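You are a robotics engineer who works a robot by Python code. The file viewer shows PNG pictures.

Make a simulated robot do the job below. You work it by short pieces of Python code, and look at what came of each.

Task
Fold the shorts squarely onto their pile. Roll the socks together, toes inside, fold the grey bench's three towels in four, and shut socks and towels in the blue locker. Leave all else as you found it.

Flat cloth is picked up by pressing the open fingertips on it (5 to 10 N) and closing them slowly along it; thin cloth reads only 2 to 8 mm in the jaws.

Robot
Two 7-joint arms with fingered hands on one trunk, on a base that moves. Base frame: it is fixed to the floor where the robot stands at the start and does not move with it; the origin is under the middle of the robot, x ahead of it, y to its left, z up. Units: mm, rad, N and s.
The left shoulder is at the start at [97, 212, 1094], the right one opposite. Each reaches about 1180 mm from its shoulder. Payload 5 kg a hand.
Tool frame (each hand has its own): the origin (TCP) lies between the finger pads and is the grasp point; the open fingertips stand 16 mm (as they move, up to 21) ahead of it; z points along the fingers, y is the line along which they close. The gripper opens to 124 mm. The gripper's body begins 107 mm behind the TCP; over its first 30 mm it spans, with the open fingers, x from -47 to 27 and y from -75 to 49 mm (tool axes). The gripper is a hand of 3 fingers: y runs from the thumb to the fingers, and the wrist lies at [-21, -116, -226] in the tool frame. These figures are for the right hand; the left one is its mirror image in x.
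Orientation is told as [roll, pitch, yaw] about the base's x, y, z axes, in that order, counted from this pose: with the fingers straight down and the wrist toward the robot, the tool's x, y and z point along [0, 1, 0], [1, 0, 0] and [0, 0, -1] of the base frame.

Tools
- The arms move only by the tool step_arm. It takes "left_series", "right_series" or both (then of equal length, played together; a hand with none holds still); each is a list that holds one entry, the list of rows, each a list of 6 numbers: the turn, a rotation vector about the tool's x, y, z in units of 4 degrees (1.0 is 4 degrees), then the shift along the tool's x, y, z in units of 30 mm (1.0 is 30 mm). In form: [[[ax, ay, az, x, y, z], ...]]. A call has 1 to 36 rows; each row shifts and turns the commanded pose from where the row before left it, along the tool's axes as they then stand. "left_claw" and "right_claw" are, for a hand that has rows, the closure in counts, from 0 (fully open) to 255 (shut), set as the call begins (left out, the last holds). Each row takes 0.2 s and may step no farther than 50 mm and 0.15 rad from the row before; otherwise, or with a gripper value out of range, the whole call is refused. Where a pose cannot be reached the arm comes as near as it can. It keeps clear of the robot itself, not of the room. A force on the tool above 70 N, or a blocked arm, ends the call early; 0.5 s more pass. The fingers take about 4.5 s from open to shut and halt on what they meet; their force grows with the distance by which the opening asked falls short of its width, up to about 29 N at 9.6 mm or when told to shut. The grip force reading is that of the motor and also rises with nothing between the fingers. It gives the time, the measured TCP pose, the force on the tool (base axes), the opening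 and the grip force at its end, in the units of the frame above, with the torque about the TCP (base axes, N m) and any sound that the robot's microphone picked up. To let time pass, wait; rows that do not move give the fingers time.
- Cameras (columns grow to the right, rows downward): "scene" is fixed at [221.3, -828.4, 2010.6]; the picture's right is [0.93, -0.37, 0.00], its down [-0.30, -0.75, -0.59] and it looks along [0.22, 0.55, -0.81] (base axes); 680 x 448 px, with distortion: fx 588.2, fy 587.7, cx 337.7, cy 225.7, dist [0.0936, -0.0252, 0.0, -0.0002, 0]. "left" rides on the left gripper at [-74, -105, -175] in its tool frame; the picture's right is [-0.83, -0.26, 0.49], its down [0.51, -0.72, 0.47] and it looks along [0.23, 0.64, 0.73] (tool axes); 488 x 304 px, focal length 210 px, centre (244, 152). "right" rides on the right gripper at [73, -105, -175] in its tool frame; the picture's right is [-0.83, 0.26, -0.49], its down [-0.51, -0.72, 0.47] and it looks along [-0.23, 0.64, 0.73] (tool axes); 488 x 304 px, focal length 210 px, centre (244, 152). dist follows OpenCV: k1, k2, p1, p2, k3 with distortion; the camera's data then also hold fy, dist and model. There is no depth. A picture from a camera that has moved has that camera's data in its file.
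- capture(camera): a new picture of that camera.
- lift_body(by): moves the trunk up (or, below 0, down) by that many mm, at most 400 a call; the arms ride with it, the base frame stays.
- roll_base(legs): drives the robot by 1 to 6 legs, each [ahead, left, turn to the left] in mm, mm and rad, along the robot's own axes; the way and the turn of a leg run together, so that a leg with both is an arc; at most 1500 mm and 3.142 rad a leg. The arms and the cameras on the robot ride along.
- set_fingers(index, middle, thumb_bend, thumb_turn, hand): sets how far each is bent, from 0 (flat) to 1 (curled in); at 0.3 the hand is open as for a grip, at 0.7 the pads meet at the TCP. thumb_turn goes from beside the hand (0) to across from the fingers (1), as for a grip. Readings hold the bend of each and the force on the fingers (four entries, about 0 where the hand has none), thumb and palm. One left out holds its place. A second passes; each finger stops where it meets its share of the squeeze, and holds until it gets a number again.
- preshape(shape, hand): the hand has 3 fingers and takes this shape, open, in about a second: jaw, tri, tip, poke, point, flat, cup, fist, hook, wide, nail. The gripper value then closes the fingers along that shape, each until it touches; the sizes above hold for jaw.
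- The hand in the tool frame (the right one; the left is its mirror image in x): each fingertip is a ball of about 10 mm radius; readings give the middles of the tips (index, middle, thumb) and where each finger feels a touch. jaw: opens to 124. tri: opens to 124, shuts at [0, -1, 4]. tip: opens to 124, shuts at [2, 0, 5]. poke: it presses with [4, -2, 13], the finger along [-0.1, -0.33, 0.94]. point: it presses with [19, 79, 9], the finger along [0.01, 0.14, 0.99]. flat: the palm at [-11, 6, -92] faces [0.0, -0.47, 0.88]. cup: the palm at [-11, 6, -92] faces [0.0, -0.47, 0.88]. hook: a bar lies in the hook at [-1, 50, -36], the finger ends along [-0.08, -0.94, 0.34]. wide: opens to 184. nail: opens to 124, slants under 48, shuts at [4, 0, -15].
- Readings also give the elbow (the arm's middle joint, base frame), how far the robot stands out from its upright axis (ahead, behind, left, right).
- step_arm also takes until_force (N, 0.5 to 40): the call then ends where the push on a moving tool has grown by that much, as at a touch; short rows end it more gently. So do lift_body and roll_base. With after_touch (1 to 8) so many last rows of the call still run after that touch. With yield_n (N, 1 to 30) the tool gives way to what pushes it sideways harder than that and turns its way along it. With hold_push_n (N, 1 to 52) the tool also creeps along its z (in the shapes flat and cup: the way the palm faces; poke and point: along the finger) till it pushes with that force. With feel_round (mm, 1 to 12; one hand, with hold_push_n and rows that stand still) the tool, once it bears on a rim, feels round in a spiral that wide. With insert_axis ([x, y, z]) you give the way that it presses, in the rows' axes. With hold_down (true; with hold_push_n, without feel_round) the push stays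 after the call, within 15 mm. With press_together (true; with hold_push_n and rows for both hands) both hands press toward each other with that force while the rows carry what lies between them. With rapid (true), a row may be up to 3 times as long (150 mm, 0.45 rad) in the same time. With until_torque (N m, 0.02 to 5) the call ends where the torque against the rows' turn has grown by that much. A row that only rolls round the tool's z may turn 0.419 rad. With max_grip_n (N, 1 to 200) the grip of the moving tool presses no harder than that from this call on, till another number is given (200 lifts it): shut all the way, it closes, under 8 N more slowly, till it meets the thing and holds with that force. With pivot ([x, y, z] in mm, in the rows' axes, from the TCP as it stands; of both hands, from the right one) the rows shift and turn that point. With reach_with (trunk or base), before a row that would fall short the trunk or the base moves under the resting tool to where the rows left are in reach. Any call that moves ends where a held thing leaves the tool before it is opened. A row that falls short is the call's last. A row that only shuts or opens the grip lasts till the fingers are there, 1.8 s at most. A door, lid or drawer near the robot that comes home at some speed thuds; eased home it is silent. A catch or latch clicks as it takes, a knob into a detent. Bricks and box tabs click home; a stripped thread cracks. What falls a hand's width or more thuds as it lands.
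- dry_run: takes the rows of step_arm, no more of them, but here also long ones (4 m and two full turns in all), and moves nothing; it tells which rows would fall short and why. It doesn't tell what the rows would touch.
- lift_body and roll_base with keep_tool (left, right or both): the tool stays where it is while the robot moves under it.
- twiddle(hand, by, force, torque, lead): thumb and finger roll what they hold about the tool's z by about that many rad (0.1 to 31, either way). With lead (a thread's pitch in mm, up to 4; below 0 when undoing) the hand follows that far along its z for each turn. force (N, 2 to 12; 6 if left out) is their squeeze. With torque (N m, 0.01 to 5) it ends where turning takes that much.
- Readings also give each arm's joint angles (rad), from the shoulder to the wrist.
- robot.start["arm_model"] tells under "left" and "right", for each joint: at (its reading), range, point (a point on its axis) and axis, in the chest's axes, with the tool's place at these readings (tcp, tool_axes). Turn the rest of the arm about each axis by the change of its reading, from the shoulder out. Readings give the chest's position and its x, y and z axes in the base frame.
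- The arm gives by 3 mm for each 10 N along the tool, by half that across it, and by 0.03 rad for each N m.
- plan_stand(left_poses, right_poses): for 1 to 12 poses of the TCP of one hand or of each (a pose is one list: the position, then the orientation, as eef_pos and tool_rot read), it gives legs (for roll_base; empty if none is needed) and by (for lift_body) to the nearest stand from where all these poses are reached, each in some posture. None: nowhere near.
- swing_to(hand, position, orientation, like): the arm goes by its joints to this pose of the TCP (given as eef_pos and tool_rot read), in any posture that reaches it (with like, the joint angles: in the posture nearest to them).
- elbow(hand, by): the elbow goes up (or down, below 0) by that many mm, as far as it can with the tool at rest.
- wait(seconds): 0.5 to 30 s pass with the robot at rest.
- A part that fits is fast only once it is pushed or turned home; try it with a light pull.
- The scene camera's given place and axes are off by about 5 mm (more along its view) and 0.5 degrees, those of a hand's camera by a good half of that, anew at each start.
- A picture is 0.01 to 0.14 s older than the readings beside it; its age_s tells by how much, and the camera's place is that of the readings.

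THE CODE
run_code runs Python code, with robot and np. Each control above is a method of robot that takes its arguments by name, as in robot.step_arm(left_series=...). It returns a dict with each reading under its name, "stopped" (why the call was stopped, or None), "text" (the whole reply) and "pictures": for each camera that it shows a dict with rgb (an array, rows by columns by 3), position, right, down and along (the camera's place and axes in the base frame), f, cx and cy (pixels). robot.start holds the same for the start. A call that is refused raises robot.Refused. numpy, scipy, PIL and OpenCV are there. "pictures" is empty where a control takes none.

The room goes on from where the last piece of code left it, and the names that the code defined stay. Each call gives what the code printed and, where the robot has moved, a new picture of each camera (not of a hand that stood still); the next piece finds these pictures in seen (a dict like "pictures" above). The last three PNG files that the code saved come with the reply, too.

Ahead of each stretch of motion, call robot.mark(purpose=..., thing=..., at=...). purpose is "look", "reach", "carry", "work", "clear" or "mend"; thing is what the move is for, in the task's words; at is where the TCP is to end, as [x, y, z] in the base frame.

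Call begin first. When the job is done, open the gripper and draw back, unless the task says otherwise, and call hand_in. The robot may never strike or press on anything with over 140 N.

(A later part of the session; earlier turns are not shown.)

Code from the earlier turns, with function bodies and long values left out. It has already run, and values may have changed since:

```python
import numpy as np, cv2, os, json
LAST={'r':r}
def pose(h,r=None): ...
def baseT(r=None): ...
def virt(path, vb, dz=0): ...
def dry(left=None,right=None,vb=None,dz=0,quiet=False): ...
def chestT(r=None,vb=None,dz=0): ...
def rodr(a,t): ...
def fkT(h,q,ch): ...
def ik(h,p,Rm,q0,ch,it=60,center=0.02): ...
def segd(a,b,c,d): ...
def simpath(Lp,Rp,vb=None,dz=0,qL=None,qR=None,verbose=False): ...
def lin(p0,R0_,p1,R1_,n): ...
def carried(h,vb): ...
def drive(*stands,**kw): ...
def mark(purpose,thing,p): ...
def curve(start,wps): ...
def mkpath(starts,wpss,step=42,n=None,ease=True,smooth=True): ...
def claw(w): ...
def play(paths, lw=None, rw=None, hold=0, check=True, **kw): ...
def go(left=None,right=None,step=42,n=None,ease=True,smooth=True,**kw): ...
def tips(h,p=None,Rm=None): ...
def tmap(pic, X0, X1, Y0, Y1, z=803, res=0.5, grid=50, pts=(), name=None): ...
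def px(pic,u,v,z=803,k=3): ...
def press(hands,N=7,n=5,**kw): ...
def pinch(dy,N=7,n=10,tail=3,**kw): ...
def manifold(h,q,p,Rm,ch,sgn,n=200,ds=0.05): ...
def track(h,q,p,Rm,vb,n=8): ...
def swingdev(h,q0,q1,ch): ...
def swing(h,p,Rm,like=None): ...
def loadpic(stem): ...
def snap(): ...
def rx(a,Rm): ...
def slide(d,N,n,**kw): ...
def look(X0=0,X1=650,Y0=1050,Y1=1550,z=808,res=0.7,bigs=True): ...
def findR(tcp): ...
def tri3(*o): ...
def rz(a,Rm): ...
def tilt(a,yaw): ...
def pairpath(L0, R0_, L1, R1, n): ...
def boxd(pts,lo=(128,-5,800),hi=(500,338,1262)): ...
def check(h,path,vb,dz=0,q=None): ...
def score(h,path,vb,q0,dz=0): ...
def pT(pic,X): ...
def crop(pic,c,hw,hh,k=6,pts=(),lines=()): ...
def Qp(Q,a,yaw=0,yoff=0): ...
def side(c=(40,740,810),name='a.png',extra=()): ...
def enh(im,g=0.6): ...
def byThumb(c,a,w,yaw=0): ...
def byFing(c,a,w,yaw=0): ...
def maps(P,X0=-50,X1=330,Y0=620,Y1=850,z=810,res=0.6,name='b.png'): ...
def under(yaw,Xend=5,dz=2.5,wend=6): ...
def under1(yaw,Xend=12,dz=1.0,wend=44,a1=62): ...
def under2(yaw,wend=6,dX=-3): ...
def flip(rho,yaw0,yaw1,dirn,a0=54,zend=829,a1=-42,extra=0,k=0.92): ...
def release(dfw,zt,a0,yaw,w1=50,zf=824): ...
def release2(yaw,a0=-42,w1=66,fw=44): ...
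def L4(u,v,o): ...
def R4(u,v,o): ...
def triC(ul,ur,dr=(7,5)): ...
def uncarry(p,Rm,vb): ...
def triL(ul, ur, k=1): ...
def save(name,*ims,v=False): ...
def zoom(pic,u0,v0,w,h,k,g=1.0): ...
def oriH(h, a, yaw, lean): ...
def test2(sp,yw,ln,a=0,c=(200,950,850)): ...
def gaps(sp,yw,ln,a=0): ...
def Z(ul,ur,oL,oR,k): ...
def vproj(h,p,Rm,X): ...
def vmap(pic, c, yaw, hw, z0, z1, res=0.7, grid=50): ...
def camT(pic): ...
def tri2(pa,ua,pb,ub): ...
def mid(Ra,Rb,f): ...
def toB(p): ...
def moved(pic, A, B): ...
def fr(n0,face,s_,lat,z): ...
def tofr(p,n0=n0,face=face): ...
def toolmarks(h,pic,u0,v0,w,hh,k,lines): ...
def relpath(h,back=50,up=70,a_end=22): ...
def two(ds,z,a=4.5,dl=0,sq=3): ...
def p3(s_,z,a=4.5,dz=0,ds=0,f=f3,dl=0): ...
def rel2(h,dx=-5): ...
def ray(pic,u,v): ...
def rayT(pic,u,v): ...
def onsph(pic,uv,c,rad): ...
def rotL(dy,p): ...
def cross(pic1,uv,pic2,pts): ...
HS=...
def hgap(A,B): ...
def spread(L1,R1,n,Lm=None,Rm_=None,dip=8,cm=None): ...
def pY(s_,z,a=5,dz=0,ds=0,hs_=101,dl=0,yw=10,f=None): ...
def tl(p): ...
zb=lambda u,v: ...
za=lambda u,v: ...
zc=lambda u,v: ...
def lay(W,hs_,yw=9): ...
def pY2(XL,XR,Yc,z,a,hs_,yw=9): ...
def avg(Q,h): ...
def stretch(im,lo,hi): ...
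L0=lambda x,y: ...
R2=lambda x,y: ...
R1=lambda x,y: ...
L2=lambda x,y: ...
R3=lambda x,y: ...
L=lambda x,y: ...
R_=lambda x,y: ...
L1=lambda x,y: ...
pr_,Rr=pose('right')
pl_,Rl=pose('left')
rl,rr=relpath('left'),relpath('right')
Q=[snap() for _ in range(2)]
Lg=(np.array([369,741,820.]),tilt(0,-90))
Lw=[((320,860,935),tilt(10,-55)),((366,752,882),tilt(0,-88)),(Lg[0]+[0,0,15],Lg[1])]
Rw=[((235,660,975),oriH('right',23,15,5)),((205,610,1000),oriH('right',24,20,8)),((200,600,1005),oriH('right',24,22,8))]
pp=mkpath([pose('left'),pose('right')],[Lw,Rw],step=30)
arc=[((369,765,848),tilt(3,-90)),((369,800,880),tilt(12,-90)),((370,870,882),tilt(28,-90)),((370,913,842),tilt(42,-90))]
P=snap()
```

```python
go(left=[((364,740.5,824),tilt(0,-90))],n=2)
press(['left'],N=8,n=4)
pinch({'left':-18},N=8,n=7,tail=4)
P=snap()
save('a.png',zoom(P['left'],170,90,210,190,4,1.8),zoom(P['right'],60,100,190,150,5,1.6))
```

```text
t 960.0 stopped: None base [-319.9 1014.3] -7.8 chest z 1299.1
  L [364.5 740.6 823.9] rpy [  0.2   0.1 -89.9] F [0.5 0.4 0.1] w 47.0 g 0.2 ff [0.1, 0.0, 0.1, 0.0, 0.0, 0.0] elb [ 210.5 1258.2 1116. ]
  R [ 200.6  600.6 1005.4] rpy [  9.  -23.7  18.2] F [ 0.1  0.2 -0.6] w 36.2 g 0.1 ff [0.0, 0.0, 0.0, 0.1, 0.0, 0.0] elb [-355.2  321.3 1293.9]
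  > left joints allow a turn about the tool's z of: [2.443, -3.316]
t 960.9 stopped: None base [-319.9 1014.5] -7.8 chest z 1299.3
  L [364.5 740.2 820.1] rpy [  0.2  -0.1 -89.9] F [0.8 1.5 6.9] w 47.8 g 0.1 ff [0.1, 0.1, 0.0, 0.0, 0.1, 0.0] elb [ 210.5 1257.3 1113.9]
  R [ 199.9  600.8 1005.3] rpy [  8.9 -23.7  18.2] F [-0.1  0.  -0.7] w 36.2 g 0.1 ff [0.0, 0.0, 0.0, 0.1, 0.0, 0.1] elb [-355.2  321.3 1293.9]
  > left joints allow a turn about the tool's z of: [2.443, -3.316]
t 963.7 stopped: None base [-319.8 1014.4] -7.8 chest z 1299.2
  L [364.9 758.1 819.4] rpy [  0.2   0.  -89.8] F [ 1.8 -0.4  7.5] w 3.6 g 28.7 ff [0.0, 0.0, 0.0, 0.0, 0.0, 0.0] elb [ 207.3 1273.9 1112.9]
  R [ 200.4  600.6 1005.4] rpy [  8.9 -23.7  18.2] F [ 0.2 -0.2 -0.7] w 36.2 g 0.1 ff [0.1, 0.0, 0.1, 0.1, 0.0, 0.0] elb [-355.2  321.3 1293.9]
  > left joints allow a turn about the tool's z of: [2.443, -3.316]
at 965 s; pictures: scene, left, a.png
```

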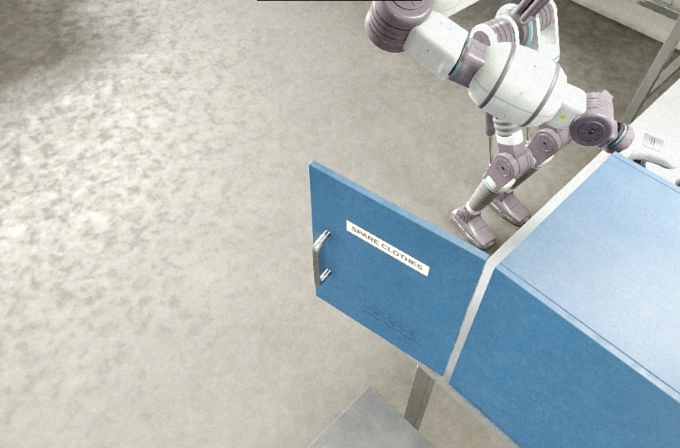

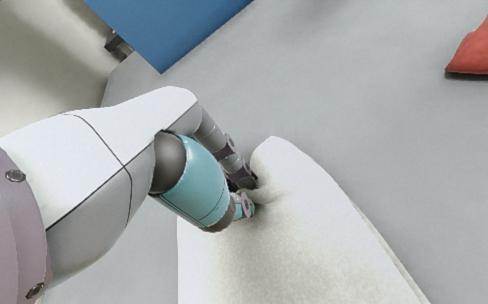

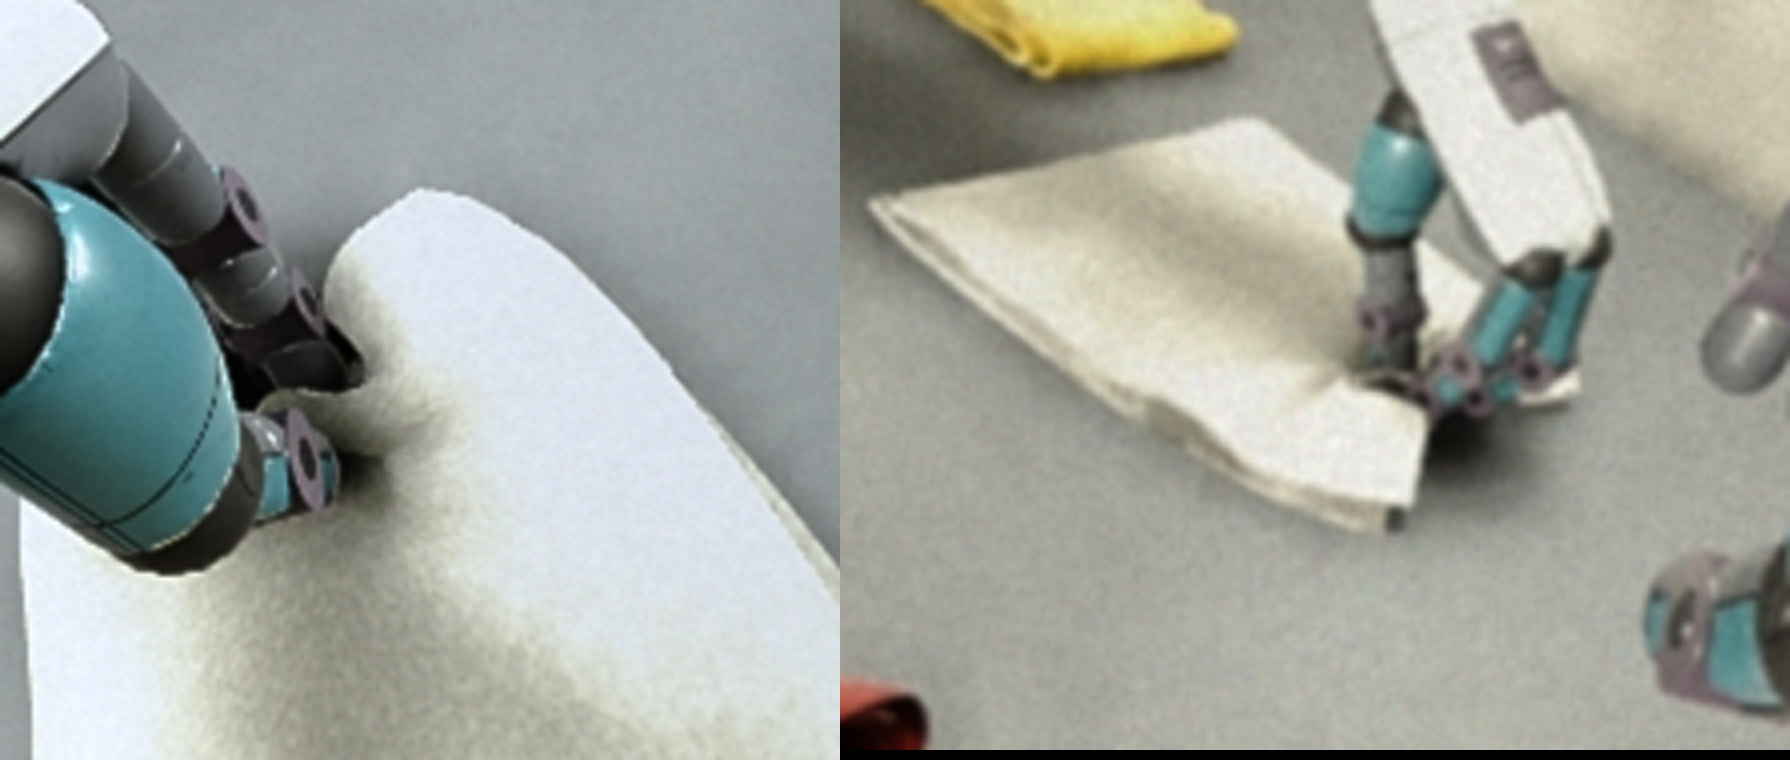

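```python
mark('work','white towel',(365,913,842))
go(left=[((365,763,848),tilt(2,-90)),((365,792,882),tilt(9,-90)),((365,832,892),tilt(19,-90))],step=16,hold=1)
P=snap()
save('a.png',zoom(P['left'],150,90,230,214,4,1.8),zoom(P['right'],50,80,170,150,5,1.6))
```

```text
t 967.7 stopped: None base [-319.9 1014.3] -7.8 chest z 1298.5
  L [364.9 832.  888.4] rpy [ -0.5 -19.1 -90.1] F [-0.1  0.4 -0.1] w 0.0 g 28.5 ff [0.0, 0.0, 0.0, 0.0, 0.1, 0.1] elb [ 160.9 1394.6 1084.1]
  R [ 200.6  600.2 1005.2] rpy [  9.  -23.7  18.2] F [-0.1 -0.1 -0.8] w 36.2 g 0.2 ff [0.0, 0.1, 0.0, 0.0, 0.0, 0.1] elb [-355.2  321.3 1293.9]
  > left joints allow a turn about the tool's z of: [2.618, -3.316]
at 968 s; pictures: scene, left, a.png
```

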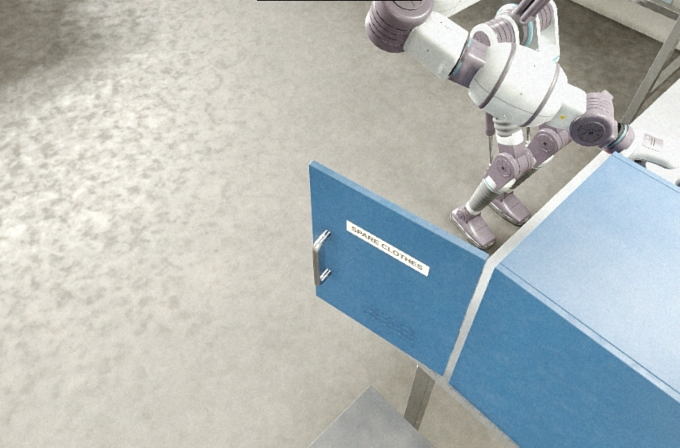

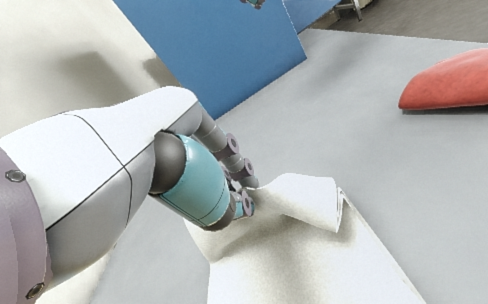

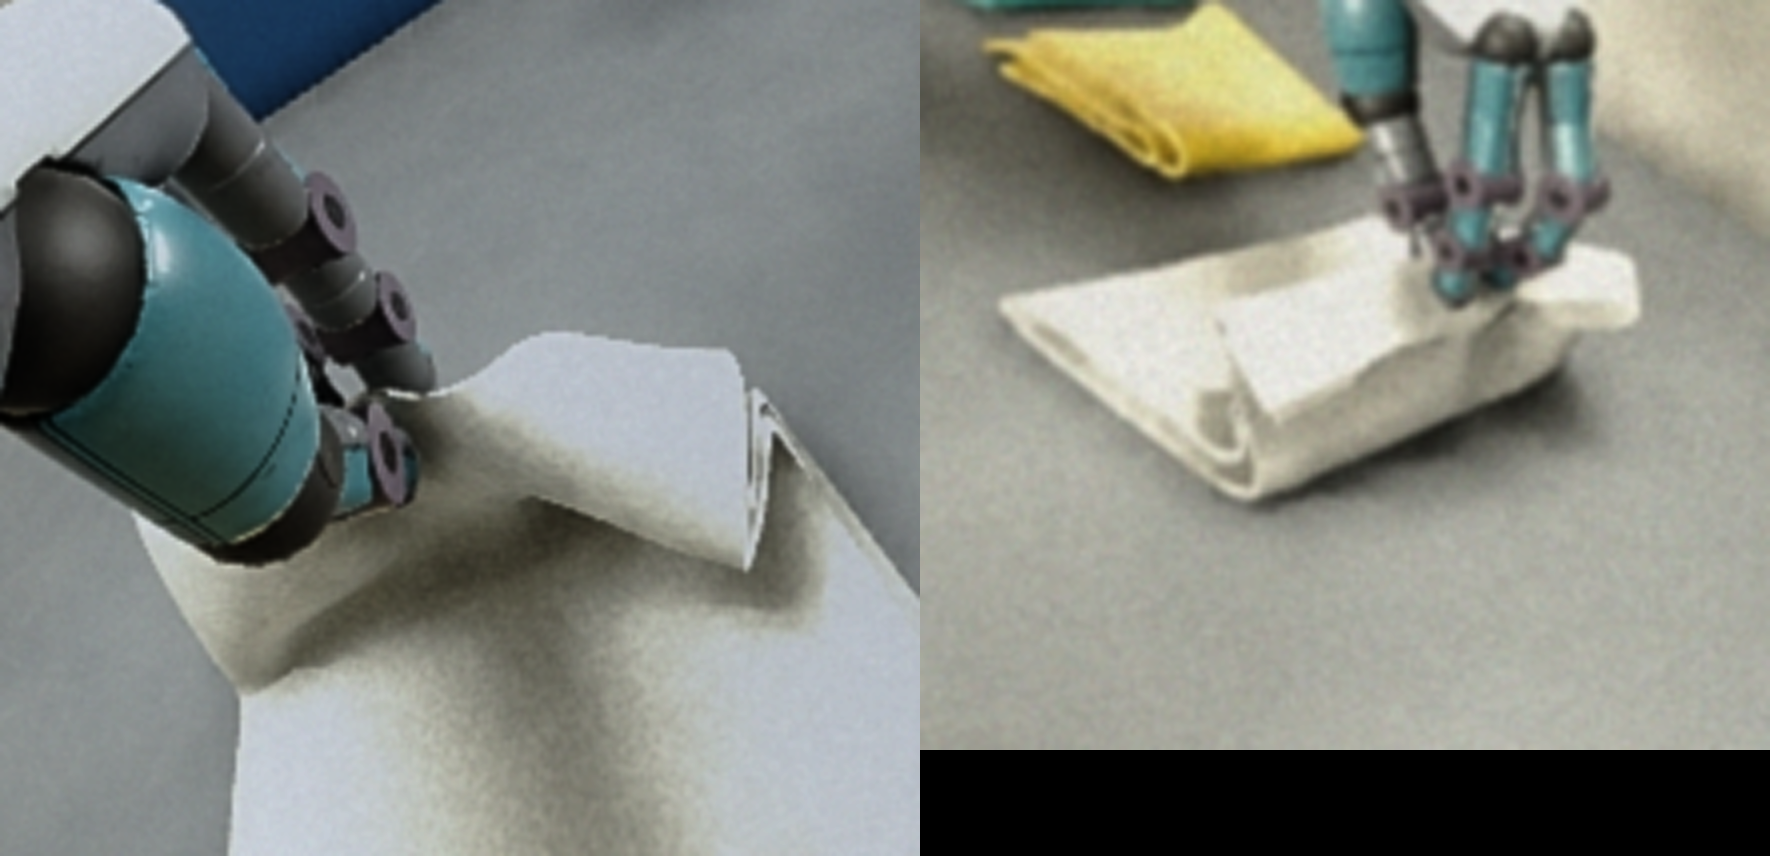

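```python
go(left=[((366,872,884),tilt(31,-90)),((366,903,860),tilt(40,-90))],step=16,hold=1)
P=snap()
save('a.png',zoom(P['left'],150,90,250,214,4,1.8),zoom(P['right'],50,80,150,150,5,1.6))
save('b.png',enh(tmap(P['left'],240,520,780,1040,z=808,res=0.6,pts=tips('left')),1.8),enh(tmap(P['right'],240,520,780,1040,z=808,res=0.6,pts=tips('left')),1.6))
```

```text
t 969.8 stopped: None base [-319.9 1014.3] -7.8 chest z 1298.7
  L [366.2 904.2 860.2] rpy [ -0.  -40.3 -89.8] F [-0.8  0.5  0.6] w 0.0 g 28.5 ff [0.1, 0.0, 0.1, 0.1, 0.0, 0.0] elb [  66.9 1442.2  994.2]
  R [ 200.6  600.6 1005.4] rpy [  9.  -23.7  18.2] F [-0.1  0.  -0.6] w 36.2 g 0.1 ff [0.1, 0.0, 0.0, 0.0, 0.0, 0.0] elb [-355.2  321.3 1293.9]
  > left joints allow a turn about the tool's z of: [2.269, -0.524]
at 970 s; pictures: scene, left, a.png, b.png
```

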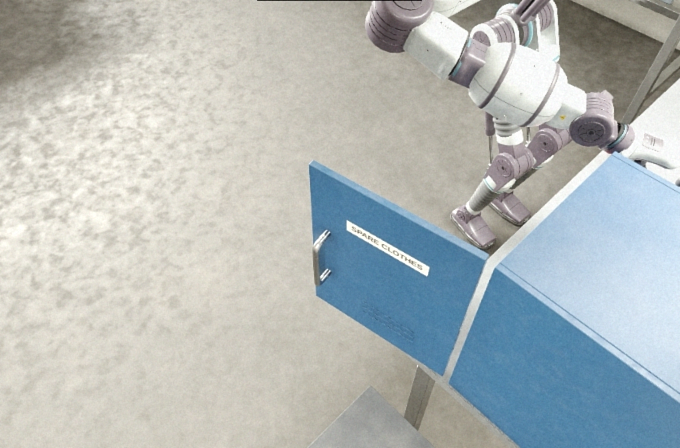

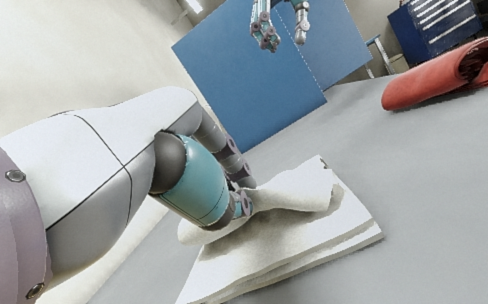

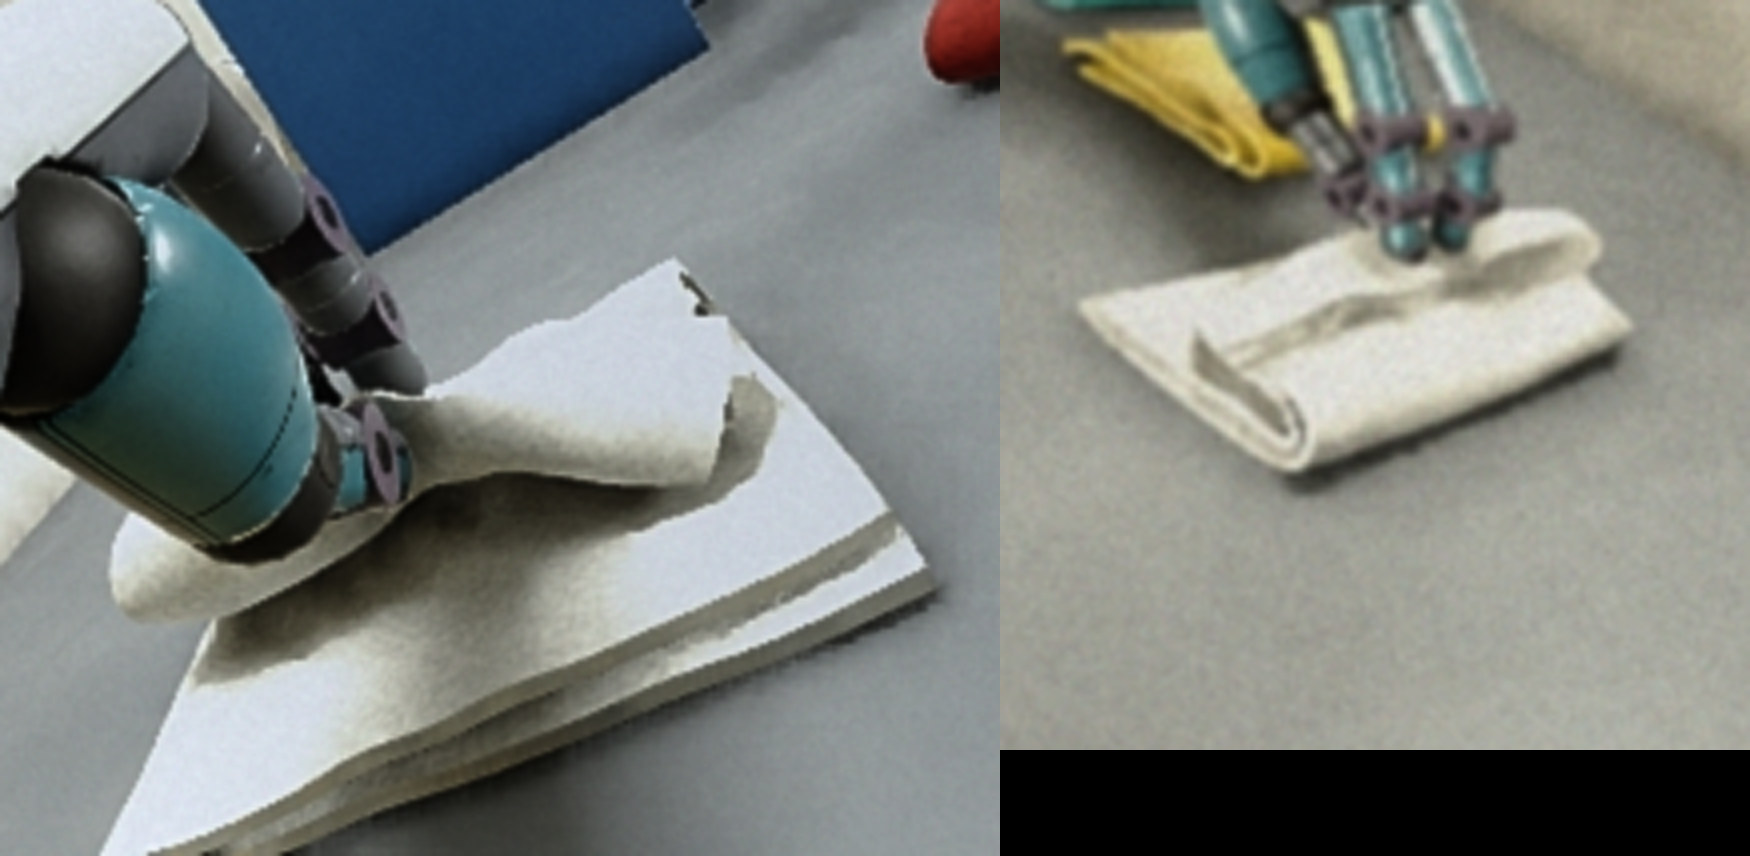

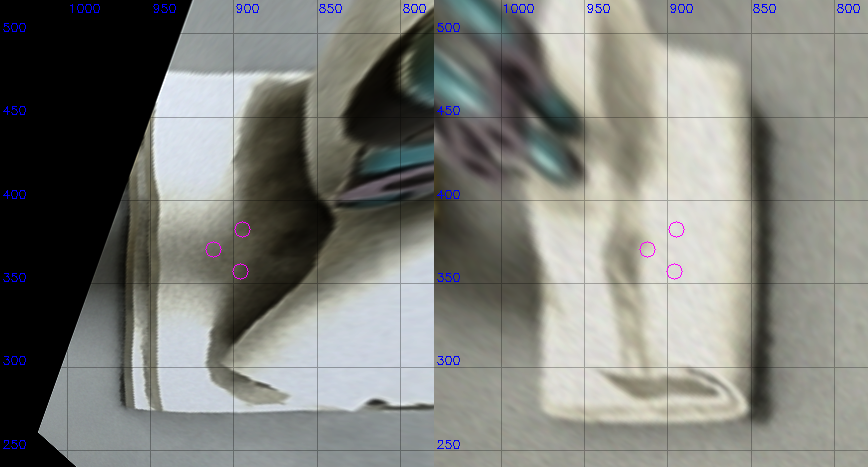

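```python
go(left=[((366,908,844),tilt(42,-90))],n=3)
rl=relpath('left',back=55,up=75,a_end=20)
mark('clear','white towel',rl[-1][0])
play({'left':rl},lw=40,hold=1)
Q=[snap() for _ in range(2)]
P={h:avg(Q,h) for h in('left','right')}
save('a.png',stretch(zoom(P['left'],170,120,250,184,4),120,255),stretch(zoom(P['right'],50,90,150,130,5),100,255))
save('b.png',enh(tmap(P['left'],240,520,780,1040,z=814,res=0.6),2),enh(tmap(P['right'],240,520,780,1040,z=814,res=0.6),2))
```

```text
t 970.8 stopped: None base [-319.9 1014.3] -7.8 chest z 1298.8
  L [365.6 907.4 843.9] rpy [  0.1 -41.6 -90.3] F [-0.4  0.6  1.1] w 0.0 g 28.8 ff [0.0, 0.0, 0.0, 0.1, 0.0, 0.0] elb [  58.2 1437.   980.7]
  R [ 200.6  600.6 1005.3] rpy [  9.  -23.7  18.2] F [-0.1  0.1 -0.7] w 36.2 g 0.0 ff [0.1, 0.0, 0.1, 0.0, 0.0, 0.0] elb [-355.2  321.3 1293.9]
  > left joints allow a turn about the tool's z of: [2.269, -0.698]
t 974.9 stopped: None base [-319.9 1014.5] -7.8 chest z 1298.8
  L [365.6 954.  961.4] rpy [  0.2 -20.2 -90. ] F [-0.2  0.5  0.5] w 40.6 g 0.0 ff [0.0, 0.0, 0.0, 0.0, 0.0, 0.0] elb [ 118.1 1492.3 1118.1]
  R [ 200.4  600.6 1005.1] rpy [  9.  -23.7  18.2] F [-0.1  0.2 -0.6] w 36.2 g 0.0 ff [0.0, 0.0, 0.1, 0.0, 0.0, 0.0] elb [-355.2  321.3 1293.9]
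  > left joints allow a turn about the tool's z of: [2.618, -3.142]
at 975 s; pictures: scene, left, a.png, b.png
```

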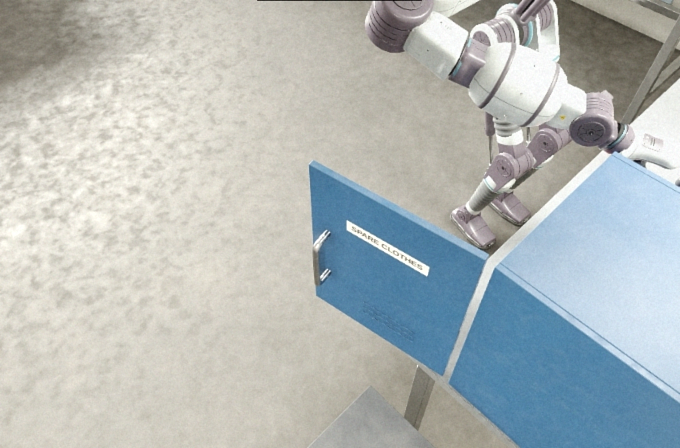

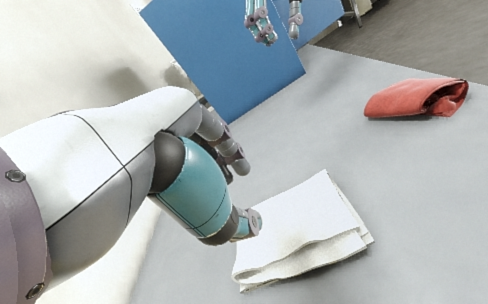

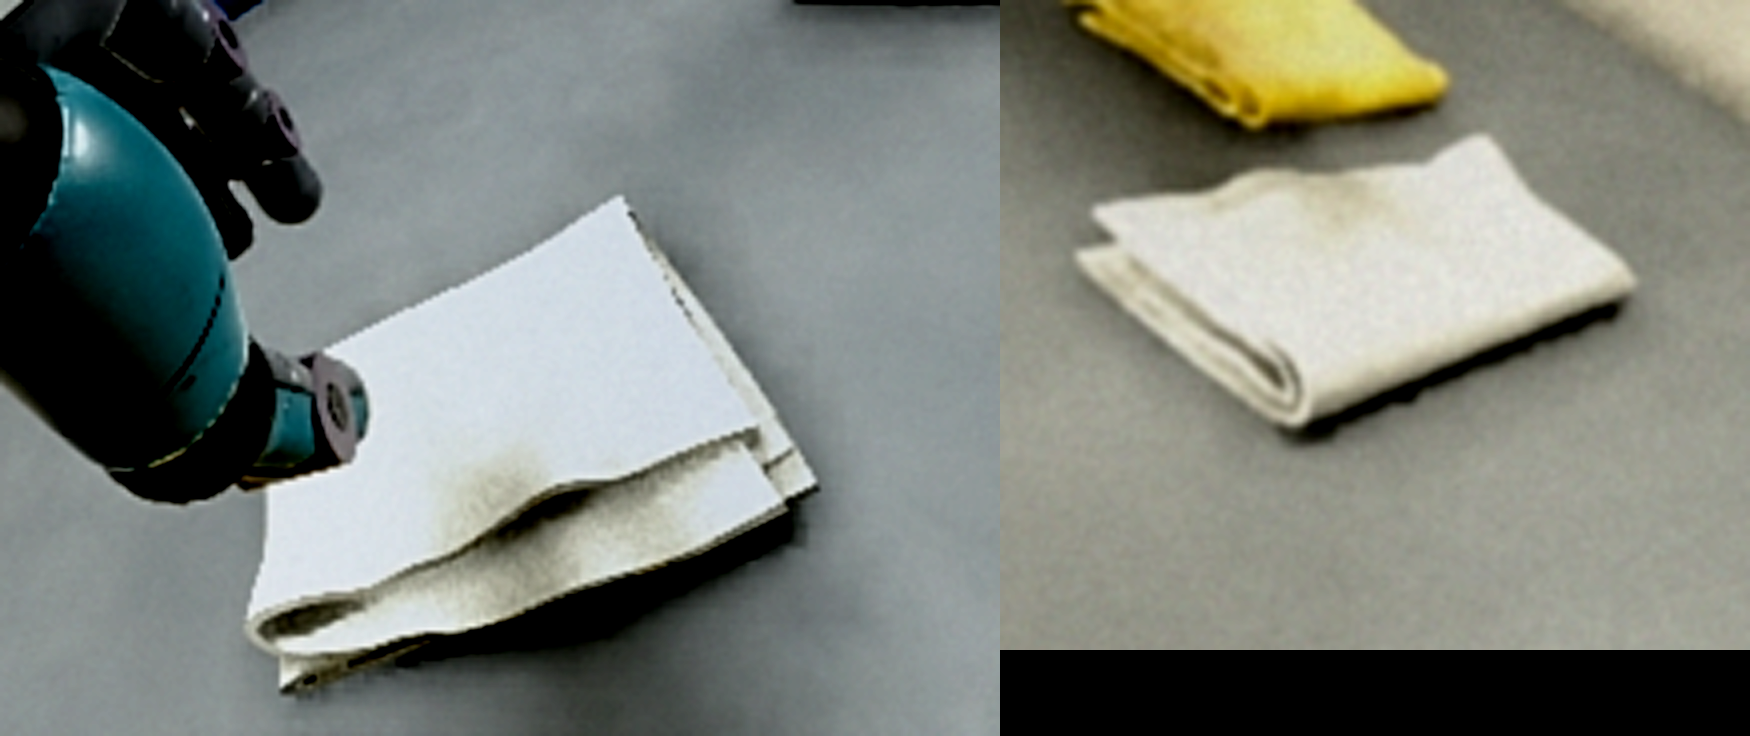

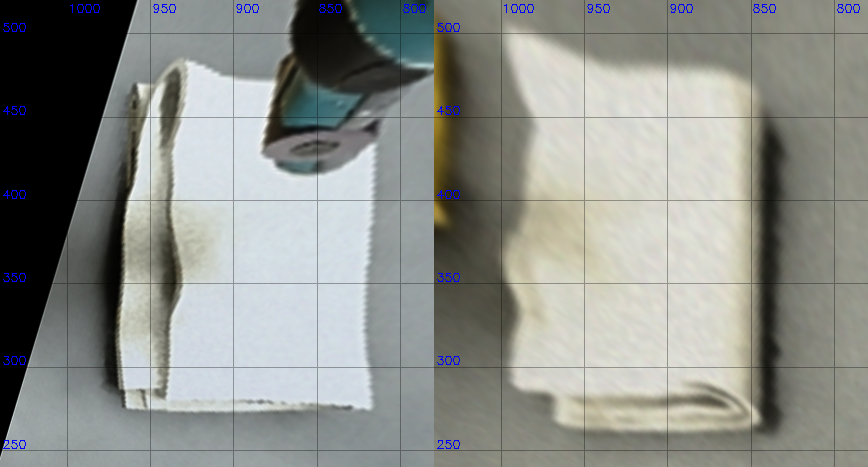

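```python
print(HS.round())
vb=(-620,1040,0)
def fing(c,a,w,yaw,h):
    p,Rm=byFing(c,a,w,yaw); return p-Rm[:,0]*(4 if h=='left' else -4),Rm
for h,c0,c1,yw in (('left',(434,1095,826),(45,1160,826),-10),('right',(310,902,826),(45,935,826),10)):
    pa=[fing(c0,0,50,yw,h),fing(c1,0,50,yw,h),fing((30,c1[1],826),30,46,yw,h),fing((12,c1[1],826),62,44,yw,h),fing((-60,c1[1],1000),62,6,yw,h)]
    check(h,pa,vb,q=LAST['r'][h+'_joint angles'])
print(hgap(fing((434,1095,826),0,50,-10,'left'),fing((310,902,826),0,50,10,'right')),hgap(fing((12,1160,826),62,44,-10,'left'),fing((12,935,826),62,44,10,'right')))
for S_ in ((-560,480,-12),(-520,420,-10),(-560,350,0)):
    print(S_)
    check('right',[((-40,300,980),tilt(62,10)),((120,235,900),tilt(55,10)),((305,240,838),tilt(45,10))],S_,q=[0.6,0.8,-0.8,2.0,-0.5,-0.8,1.3])
    check('left',[((-40,450,980),tilt(62,-10)),((120,130,900),tilt(55,-10)),((365,105,838),tilt(45,-10))],S_,q=[0.6,0.8,-0.8,2.0,-0.5,-0.8,1.3])
```

```text
[[   0.    0.    2.   22.]
 [  12.   38.  -22.   14.]
 [ -16.   38.  -22.   14.]
 [  12.   56.  -45.   15.]
 [ -16.   56.  -45.   15.]
 [  14.   45.  -95.   16.]
 [ -22.   45.  -95.   16.]
 [ -10.    5. -120.   38.]
 [ -10.  -40. -145.   38.]
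 [   3.  -35.  -40.   18.]
 [   5.  -55.  -80.   28.]
 [ -18.  -85. -190.   48.]
 [ -21. -116. -226.   55.]
 [  73. -105. -175.   22.]
 [  78. -117. -189.   22.]]
   l [ 398.8 1097.1  830.5] [1.61, 0.2, -1.33, 0.69, 0.96, -0.81, 0.43] err 0 0.0 elb [-111.9 1310.1 1136.4] locker 800
   l [   9.8 1162.1  830.5] [1.32, 0.89, -1.38, 2.1, 0.49, -1.19, 1.15] err 0 0.0 elb [-292.4 1600.  1101.5] locker 895
   l [  -1.1 1161.4  813.4] [0.95, 0.94, -1.28, 2.17, -0.39, -1.02, 1.47] err 0 0.0 elb [-387.3 1615.9 1032.6] locker 943
   l [  -7.4 1159.4  799.9] [0.63, 0.83, -1.16, 1.95, -1.41, -1.0, 2.03] err 0 0.0 elb [-464.1 1582.3  957.8] locker 965
   l [ -70.6 1157.8  990.6] [0.57, 0.98, -1.01, 2.44, -1.1, -1.05, 1.62] err 0 0.0 elb [-488.3 1631.1 1007.1] locker 990
   r [274.8 899.9 830.5] [1.56, 0.6, -1.43, 1.34, 0.84, -0.9, 0.75] err 0 0.0 elb [-177.8  588.7 1134.9] locker 386
   r [  9.8 932.9 830.5] [1.36, 0.86, -1.42, 2.1, 0.49, -1.21, 1.18] err 0 0.0 elb [-279.9  489.4 1103.5] locker 434
   r [ -1.1 933.6 813.4] [0.98, 0.91, -1.32, 2.17, -0.39, -1.05, 1.48] err 0 0.0 elb [-375.1  473.1 1029. ] locker 516
   r [ -7.4 935.6 799.9] [0.67, 0.81, -1.21, 1.94, -1.39, -1.03, 2.0] err 0 0.0 elb [-454.1  505.2  953.6] locker 591
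   r [-70.6 937.2 990.6] [0.61, 0.94, -1.05, 2.43, -1.09, -1.07, 1.59] err 0 0.0 elb [-478.3  459.7  995.9] locker 609
(98, 14, 13) (103, 14, 14)
(-560, 480, -12)
   r [-40 300 980] [0.32, 0.8, -0.68, 2.39, -1.06, -0.6, 1.51] err 0 0.0 elb [-612.5  -61.6  941.9] locker 414
   r [120 235 900] [0.6, 0.72, -0.69, 1.99, -0.81, -0.4, 1.47] err 0 0.0 elb [-506.9  -51.9  929.9] locker 252
   r [305 240 838] [1.03, 0.53, -0.95, 1.48, -0.47, -0.33, 1.31] err 0 0.0 elb [-328.4   -9.2  961.3] locker 57
   l [-40 450 980] [0.27, 0.59, -0.82, 2.43, -1.26, -1.05, 1.3] err 0 0.0 elb [-431.5  920.4  880. ] locker 450
   l [120 130 900] [0.77, -0.0, -0.98, 1.62, -1.15, -1.08, 1.3] err 0 0.0 elb [-274.5  603.4  854.4] locker 252
   l [365 105 838] [1.19, -0.11, -0.95, 0.87, -0.87, -0.8, 1.54] err 0 0.0 elb [-130.   520.3  978.7] locker 0
(-520, 420, -10)
   r [-40 300 980] [0.27, 0.75, -0.8, 2.46, -1.15, -0.71, 1.43] err 0 0.0 elb [-571.3  -98.6  923.7] locker 414
   r [120 235 900] [0.53, 0.71, -0.73, 2.1, -0.86, -0.53, 1.43] err 0 0.0 elb [-474.3 -100.   919. ] locker 252
   r [305 240 838] [0.93, 0.53, -0.91, 1.63, -0.49, -0.46, 1.25] err 0 0.0 elb [-305.2  -56.1  936.9] locker 57
   l [-40 450 980] [0.13, 0.73, -0.78, 2.51, -1.34, -1.03, 1.41] err 0 0.0 elb [-443.4  924.4  922.2] locker 450
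   l [120 130 900] [0.64, 0.06, -0.96, 1.79, -1.17, -1.04, 1.23] err 0 0.0 elb [-288.7  592.9  832.3] locker 252
   l [365 105 838] [1.05, -0.02, -0.9, 1.16, -0.85, -0.83, 1.38] err 0 0.0 elb [-126.5  528.2  927.7] locker 0
(-560, 350, 0)
   r [-40 300 980] [0.31, 0.67, -0.82, 2.43, -1.16, -0.87, 1.35] err 0 0.0 elb [-509.3 -138.3  899.2] locker 414
   r [120 235 900] [0.51, 0.69, -0.7, 2.1, -0.88, -0.68, 1.43] err 0 0.0 elb [-430.6 -148.4  913.4] locker 252
   r [305 240 838] [0.87, 0.54, -0.8, 1.62, -0.53, -0.55, 1.27] err 0 0.0 elb [-284.3  -87.4  928.7] locker 57
   l [-40 450 980] [0.24, 0.79, -0.72, 2.45, -1.17, -0.84, 1.47] err 0 0.0 elb [-526.8  883.9  936.7] locker 450
   l [120 130 900] [0.69, 0.08, -1.0, 1.78, -1.07, -0.92, 1.23] err 0 0.0 elb [-340.3  569.3  839.7] locker 252
   l [365 105 838] [1.12, -0.08, -0.99, 1.04, -0.82, -0.7, 1.43] err 0 0.0 elb [-169.5  491.3  952.8] locker 0
at 975 s; pictures: none, as the robot has not moved
```

```python
mark('reach','folded towels',(399,1097,830))
drive(vb)
GL=fing((434,1095,826),0,50,-10,'left');GR=fing((310,902,826),0,50,10,'right')
Lw=[((260,1060,945),tilt(8,-42)),(GL[0]+[-5,0,45],GL[1])]
Rw=[((120,820,965),oriH('right',12,20,3)),(GR[0]+[-5,0,45],GR[1])]
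pp=mkpath([pose('left'),pose('right')],[Lw,Rw],step=34)
print(len(pp[0]),[hgap(a,b)[0] for a,b in zip(*pp)])
play({'left':pp[0],'right':pp[1]},lw=50,rw=50,hold=1)
P=snap()
save('b.png',enh(tmap(P['left'],240,580,800,1240,z=818,res=0.6,pts=np.r_[tips('left'),tips('right')]),1.5),enh(tmap(P['right'],240,580,800,1240,z=818,res=0.6,pts=np.r_[tips('left'),tips('right')]),1.5))
```

```text
t 977.5 stopped: None base [-611.  1040.3] -0.1 chest z 1298.8
  L [  74.3 1072.2  960.8] rpy [  0.1 -20.2 -82.3] F [0.1 0.6 0.2] w 40.6 g 0.0 ff [0.0, 0.1, 0.0, 0.0, 0.0, 0.0] elb [-243.6 1573.  1118. ]
  R [ -42.1  699.5 1004.6] rpy [  9.  -23.7  25.9] F [-0.1 -0.2 -0.7] w 36.2 g 0.1 ff [0.1, 0.1, 0.1, 0.1, 0.1, 0.0] elb [-556.   348.4 1294. ]
16 [292, 276, 259, 243, 229, 217, 206, 196, 186, 178, 170, 152, 136, 118, 104, 98]
t 981.5 stopped: None base [-611.1 1040.3] -0.1 chest z 1298.8
  L [ 392.8 1097.8  876.2] rpy [  0.1   0.  -10.1] F [0.3 0.2 0.4] w 48.6 g 0.0 ff [0.0, 0.0, 0.0, 0.0, 0.0, 0.1] elb [-105.  1345.7 1156. ]
  R [270.  899.8 875.8] rpy [ 0.2 -0.1  9.9] F [-0.2  0.5 -0.9] w 49.2 g 0.0 ff [0.0, 0.1, 0.0, 0.1, 0.0, 0.0] elb [-171.8  570.3 1167. ]
  > left joints allow a turn about the tool's z of: [0.698, -1.047]
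  > right joints allow a turn about the tool's z of: [1.571, -1.92]
at 982 s; pictures: scene, right, left, b.png
```

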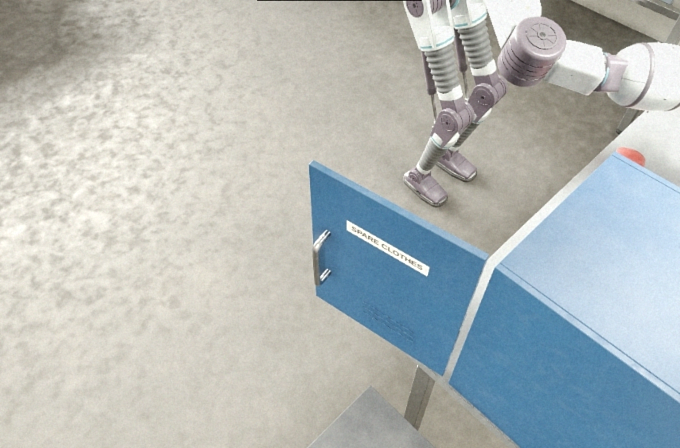

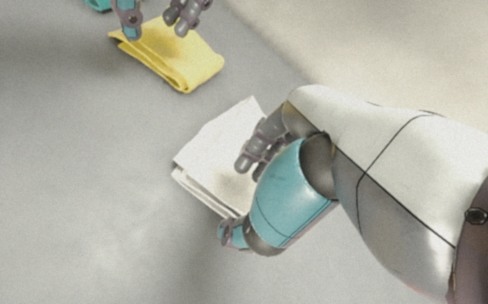

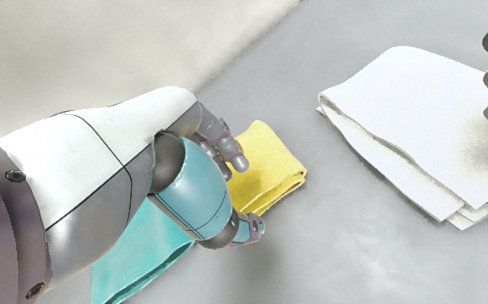

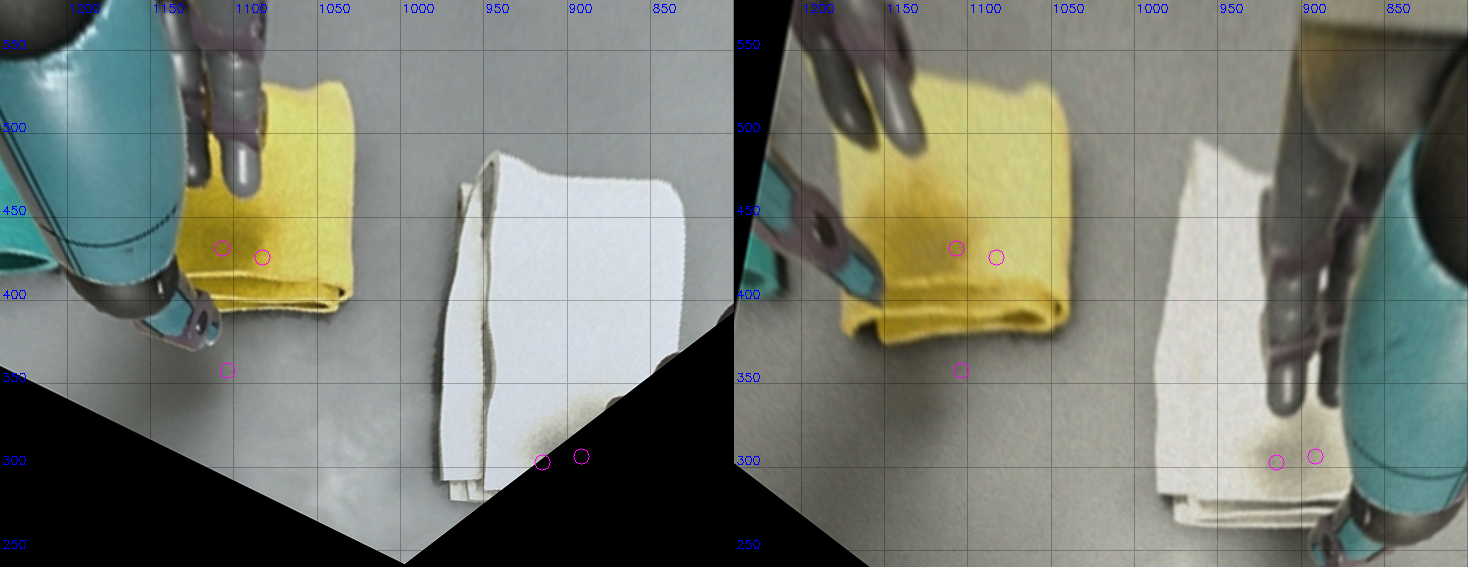

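```python
GL=fing((439,1105,831),0,50,-10,'left');GR=fing((307,914,831),0,50,10,'right')
go(left=[(GL[0]+[0,0,12],GL[1]),GL],right=[(GR[0]+[0,0,12],GR[1]),GR],n=4)
press(['left','right'],N=3,n=7)
print(tips('left'),tips('right'))
```

```text
t 982.8 stopped: None base [-611.  1040.3] -0.1 chest z 1298.8
  L [ 404.3 1107.4  836.1] rpy [ 0.1  0.  -9.7] F [0.4 0.6 0.4] w 48.6 g 0.0 ff [0.0, 0.1, 0.0, 0.0, 0.1, 0.1] elb [-106.2 1322.3 1139.9]
  R [271.2 911.7 835.5] rpy [-0.1  0.2  9.9] F [-0.2 -0.  -0.3] w 49.2 g 0.0 ff [0.0, 0.0, 0.0, 0.0, 0.0, 0.0] elb [-168.   587.1 1146. ]
  > left joints allow a turn about the tool's z of: [0.524, -0.873]
  > right joints allow a turn about the tool's z of: [1.571, -1.745]
t 984.4 stopped: None base [-611.  1040.3] -0.1 chest z 1298.8
  L [ 403.9 1107.1  831. ] rpy [ 0.1 -0.1 -9.7] F [0.5 0.7 1.7] w 49.2 g 0.0 ff [0.0, 0.0, 0.1, 0.0, 0.1, 0.0] elb [-106.8 1320.4 1137.1]
  R [270.8 911.4 829.2] rpy [-0.1  0.   9.9] F [-0.   0.2  2.2] w 49.6 g 0.0 ff [0.0, 0.0, 0.0, 0.1, 0.0, 0.1] elb [-168.7  588.5 1142.1]
  > left joints allow a turn about the tool's z of: [0.524, -0.873]
  > right joints allow a turn about the tool's z of: [1.571, -1.745]
[[ 437.2 1093.7  826.6]
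 [ 441.8 1116.3  825.8]
 [ 369.  1113.4  828.1]] [[302.3 924.7 824.6]
 [307.  902.7 823.9]
 [235.2 905.2 825.2]]
at 985 s; pictures: scene, right, left
```

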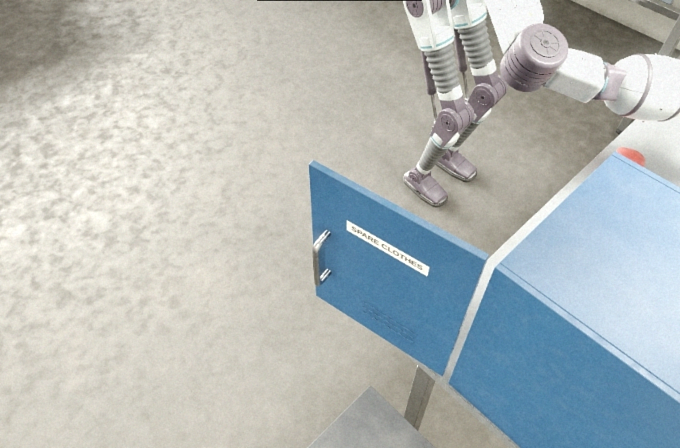

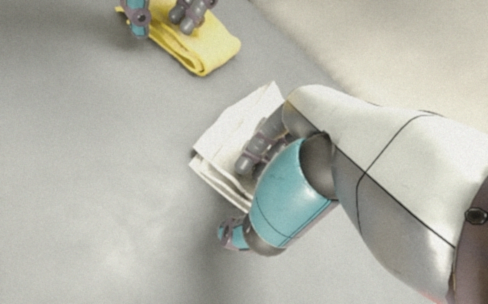

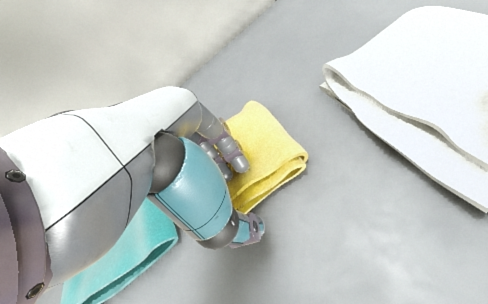

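```python
mark('carry','folded towels',(13,1162,830))
slide({'left':(-170,22),'right':(-112,16)},N=3,n=13)
P=snap()
save('b.png',enh(tmap(P['left'],100,440,820,1260,z=818,res=0.6,pts=np.r_[tips('left'),tips('right')]),1.5),enh(tmap(P['right'],100,440,820,1260,z=818,res=0.6,pts=np.r_[tips('left'),tips('right')]),1.5))
```

```text
t 987.6 stopped: None base [-611.1 1040.3] -0.1 chest z 1298.7
  L [ 233.3 1129.7  828. ] rpy [ 0.  -0.3 -9.7] F [1.2 1.1 2.6] w 49.4 g 0.1 ff [0.1, 0.0, 0.0, 0.1, 0.0, 0.0] elb [-184.1 1486.5 1100.1]
  R [159.1 927.1 828.4] rpy [-0.2 -0.3  9.9] F [0.9 0.2 2.8] w 50.4 g 0.1 ff [0.1, 0.0, 0.0, 0.1, 0.0, 0.0] elb [-213.7  536.6 1124.9]
  > left joints allow a turn about the tool's z of: [2.094, -2.618]
  > right joints allow a turn about the tool's z of: [2.269, -3.491]
at 988 s; pictures: scene, right, left, b.png
```

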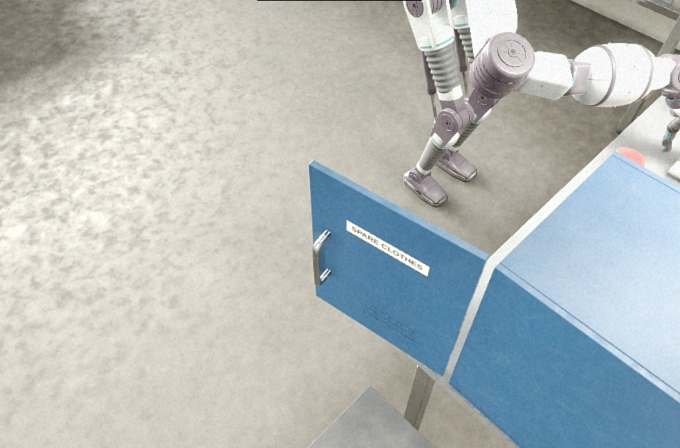

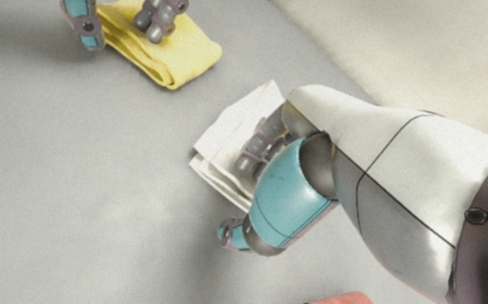

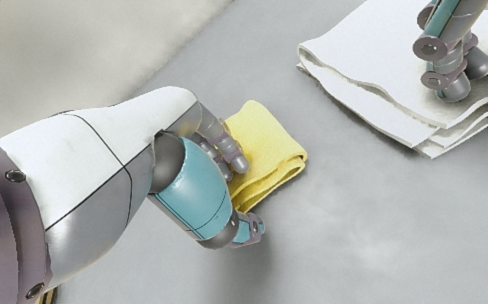

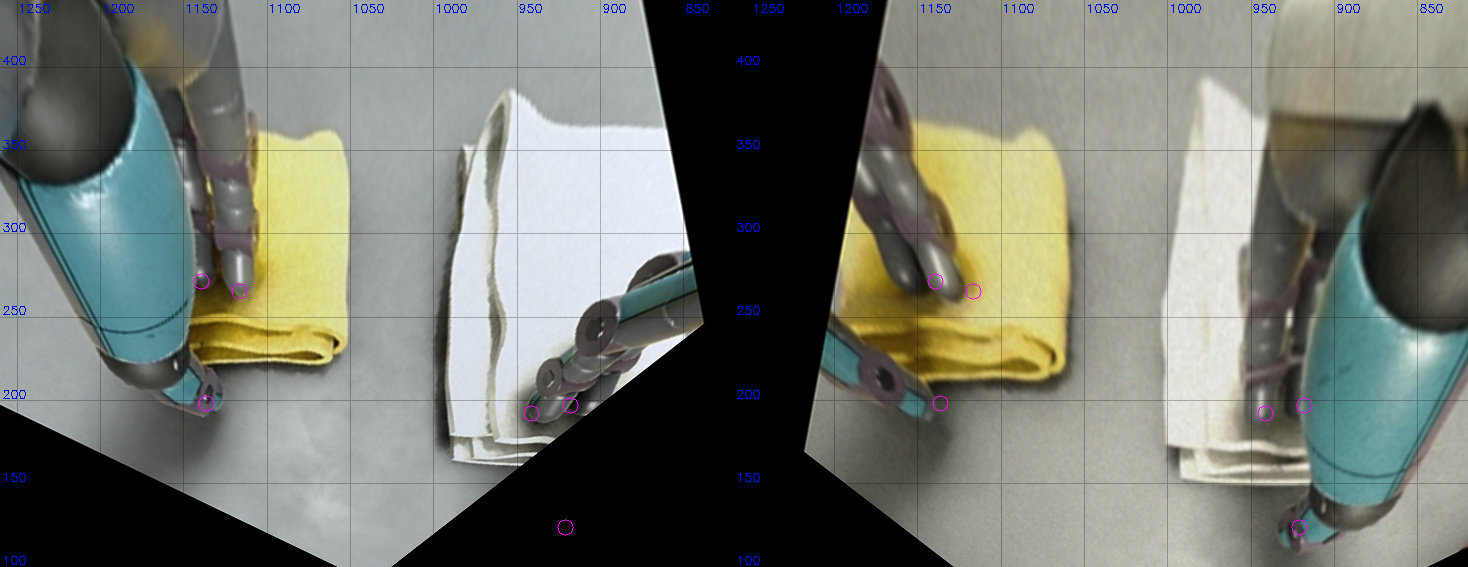

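```python
slide({'left':(-218,33),'right':(-144,18)},N=3,n=16)
P=snap()
save('b.png',enh(tmap(P['left'],-60,260,820,1260,z=803,res=0.6,pts=np.r_[tips('left'),tips('right')]),1.3),enh(tmap(P['right'],-60,260,820,1260,z=803,res=0.6,pts=np.r_[tips('left'),tips('right')]),1.3))
print(tips('left'),tips('right'))
```

```text
t 991.4 stopped: None base [-611.1 1040.3] -0.1 chest z 1298.7
  L [  15.3 1162.3  828. ] rpy [ 0.  -0.2 -9.6] F [0.9 0.9 2.4] w 49.8 g 0.0 ff [0.0, 0.0, 0.0, 0.1, 0.0, 0.0] elb [-296.4 1597.1 1082. ]
  R [ 14.3 945.7 828.6] rpy [-0.1 -0.2  9.9] F [0.9 0.7 1.5] w 51.0 g 0.1 ff [0.0, 0.0, 0.1, 0.0, 0.0, 0.0] elb [-265.4  498.7 1100.1]
  > left joints allow a turn about the tool's z of: [4.014, -1.047]
  > right joints allow a turn about the tool's z of: [1.745, -4.014]
[[  47.6 1147.8  822.8]
 [  52.1 1172.   823.1]
 [ -20.  1168.6  823.7]] [[ 45.6 960.  823.6]
 [ 52.  935.6 824.5]
 [-21.3 939.6 824.5]]
at 991 s; pictures: scene, right, left, b.png
```

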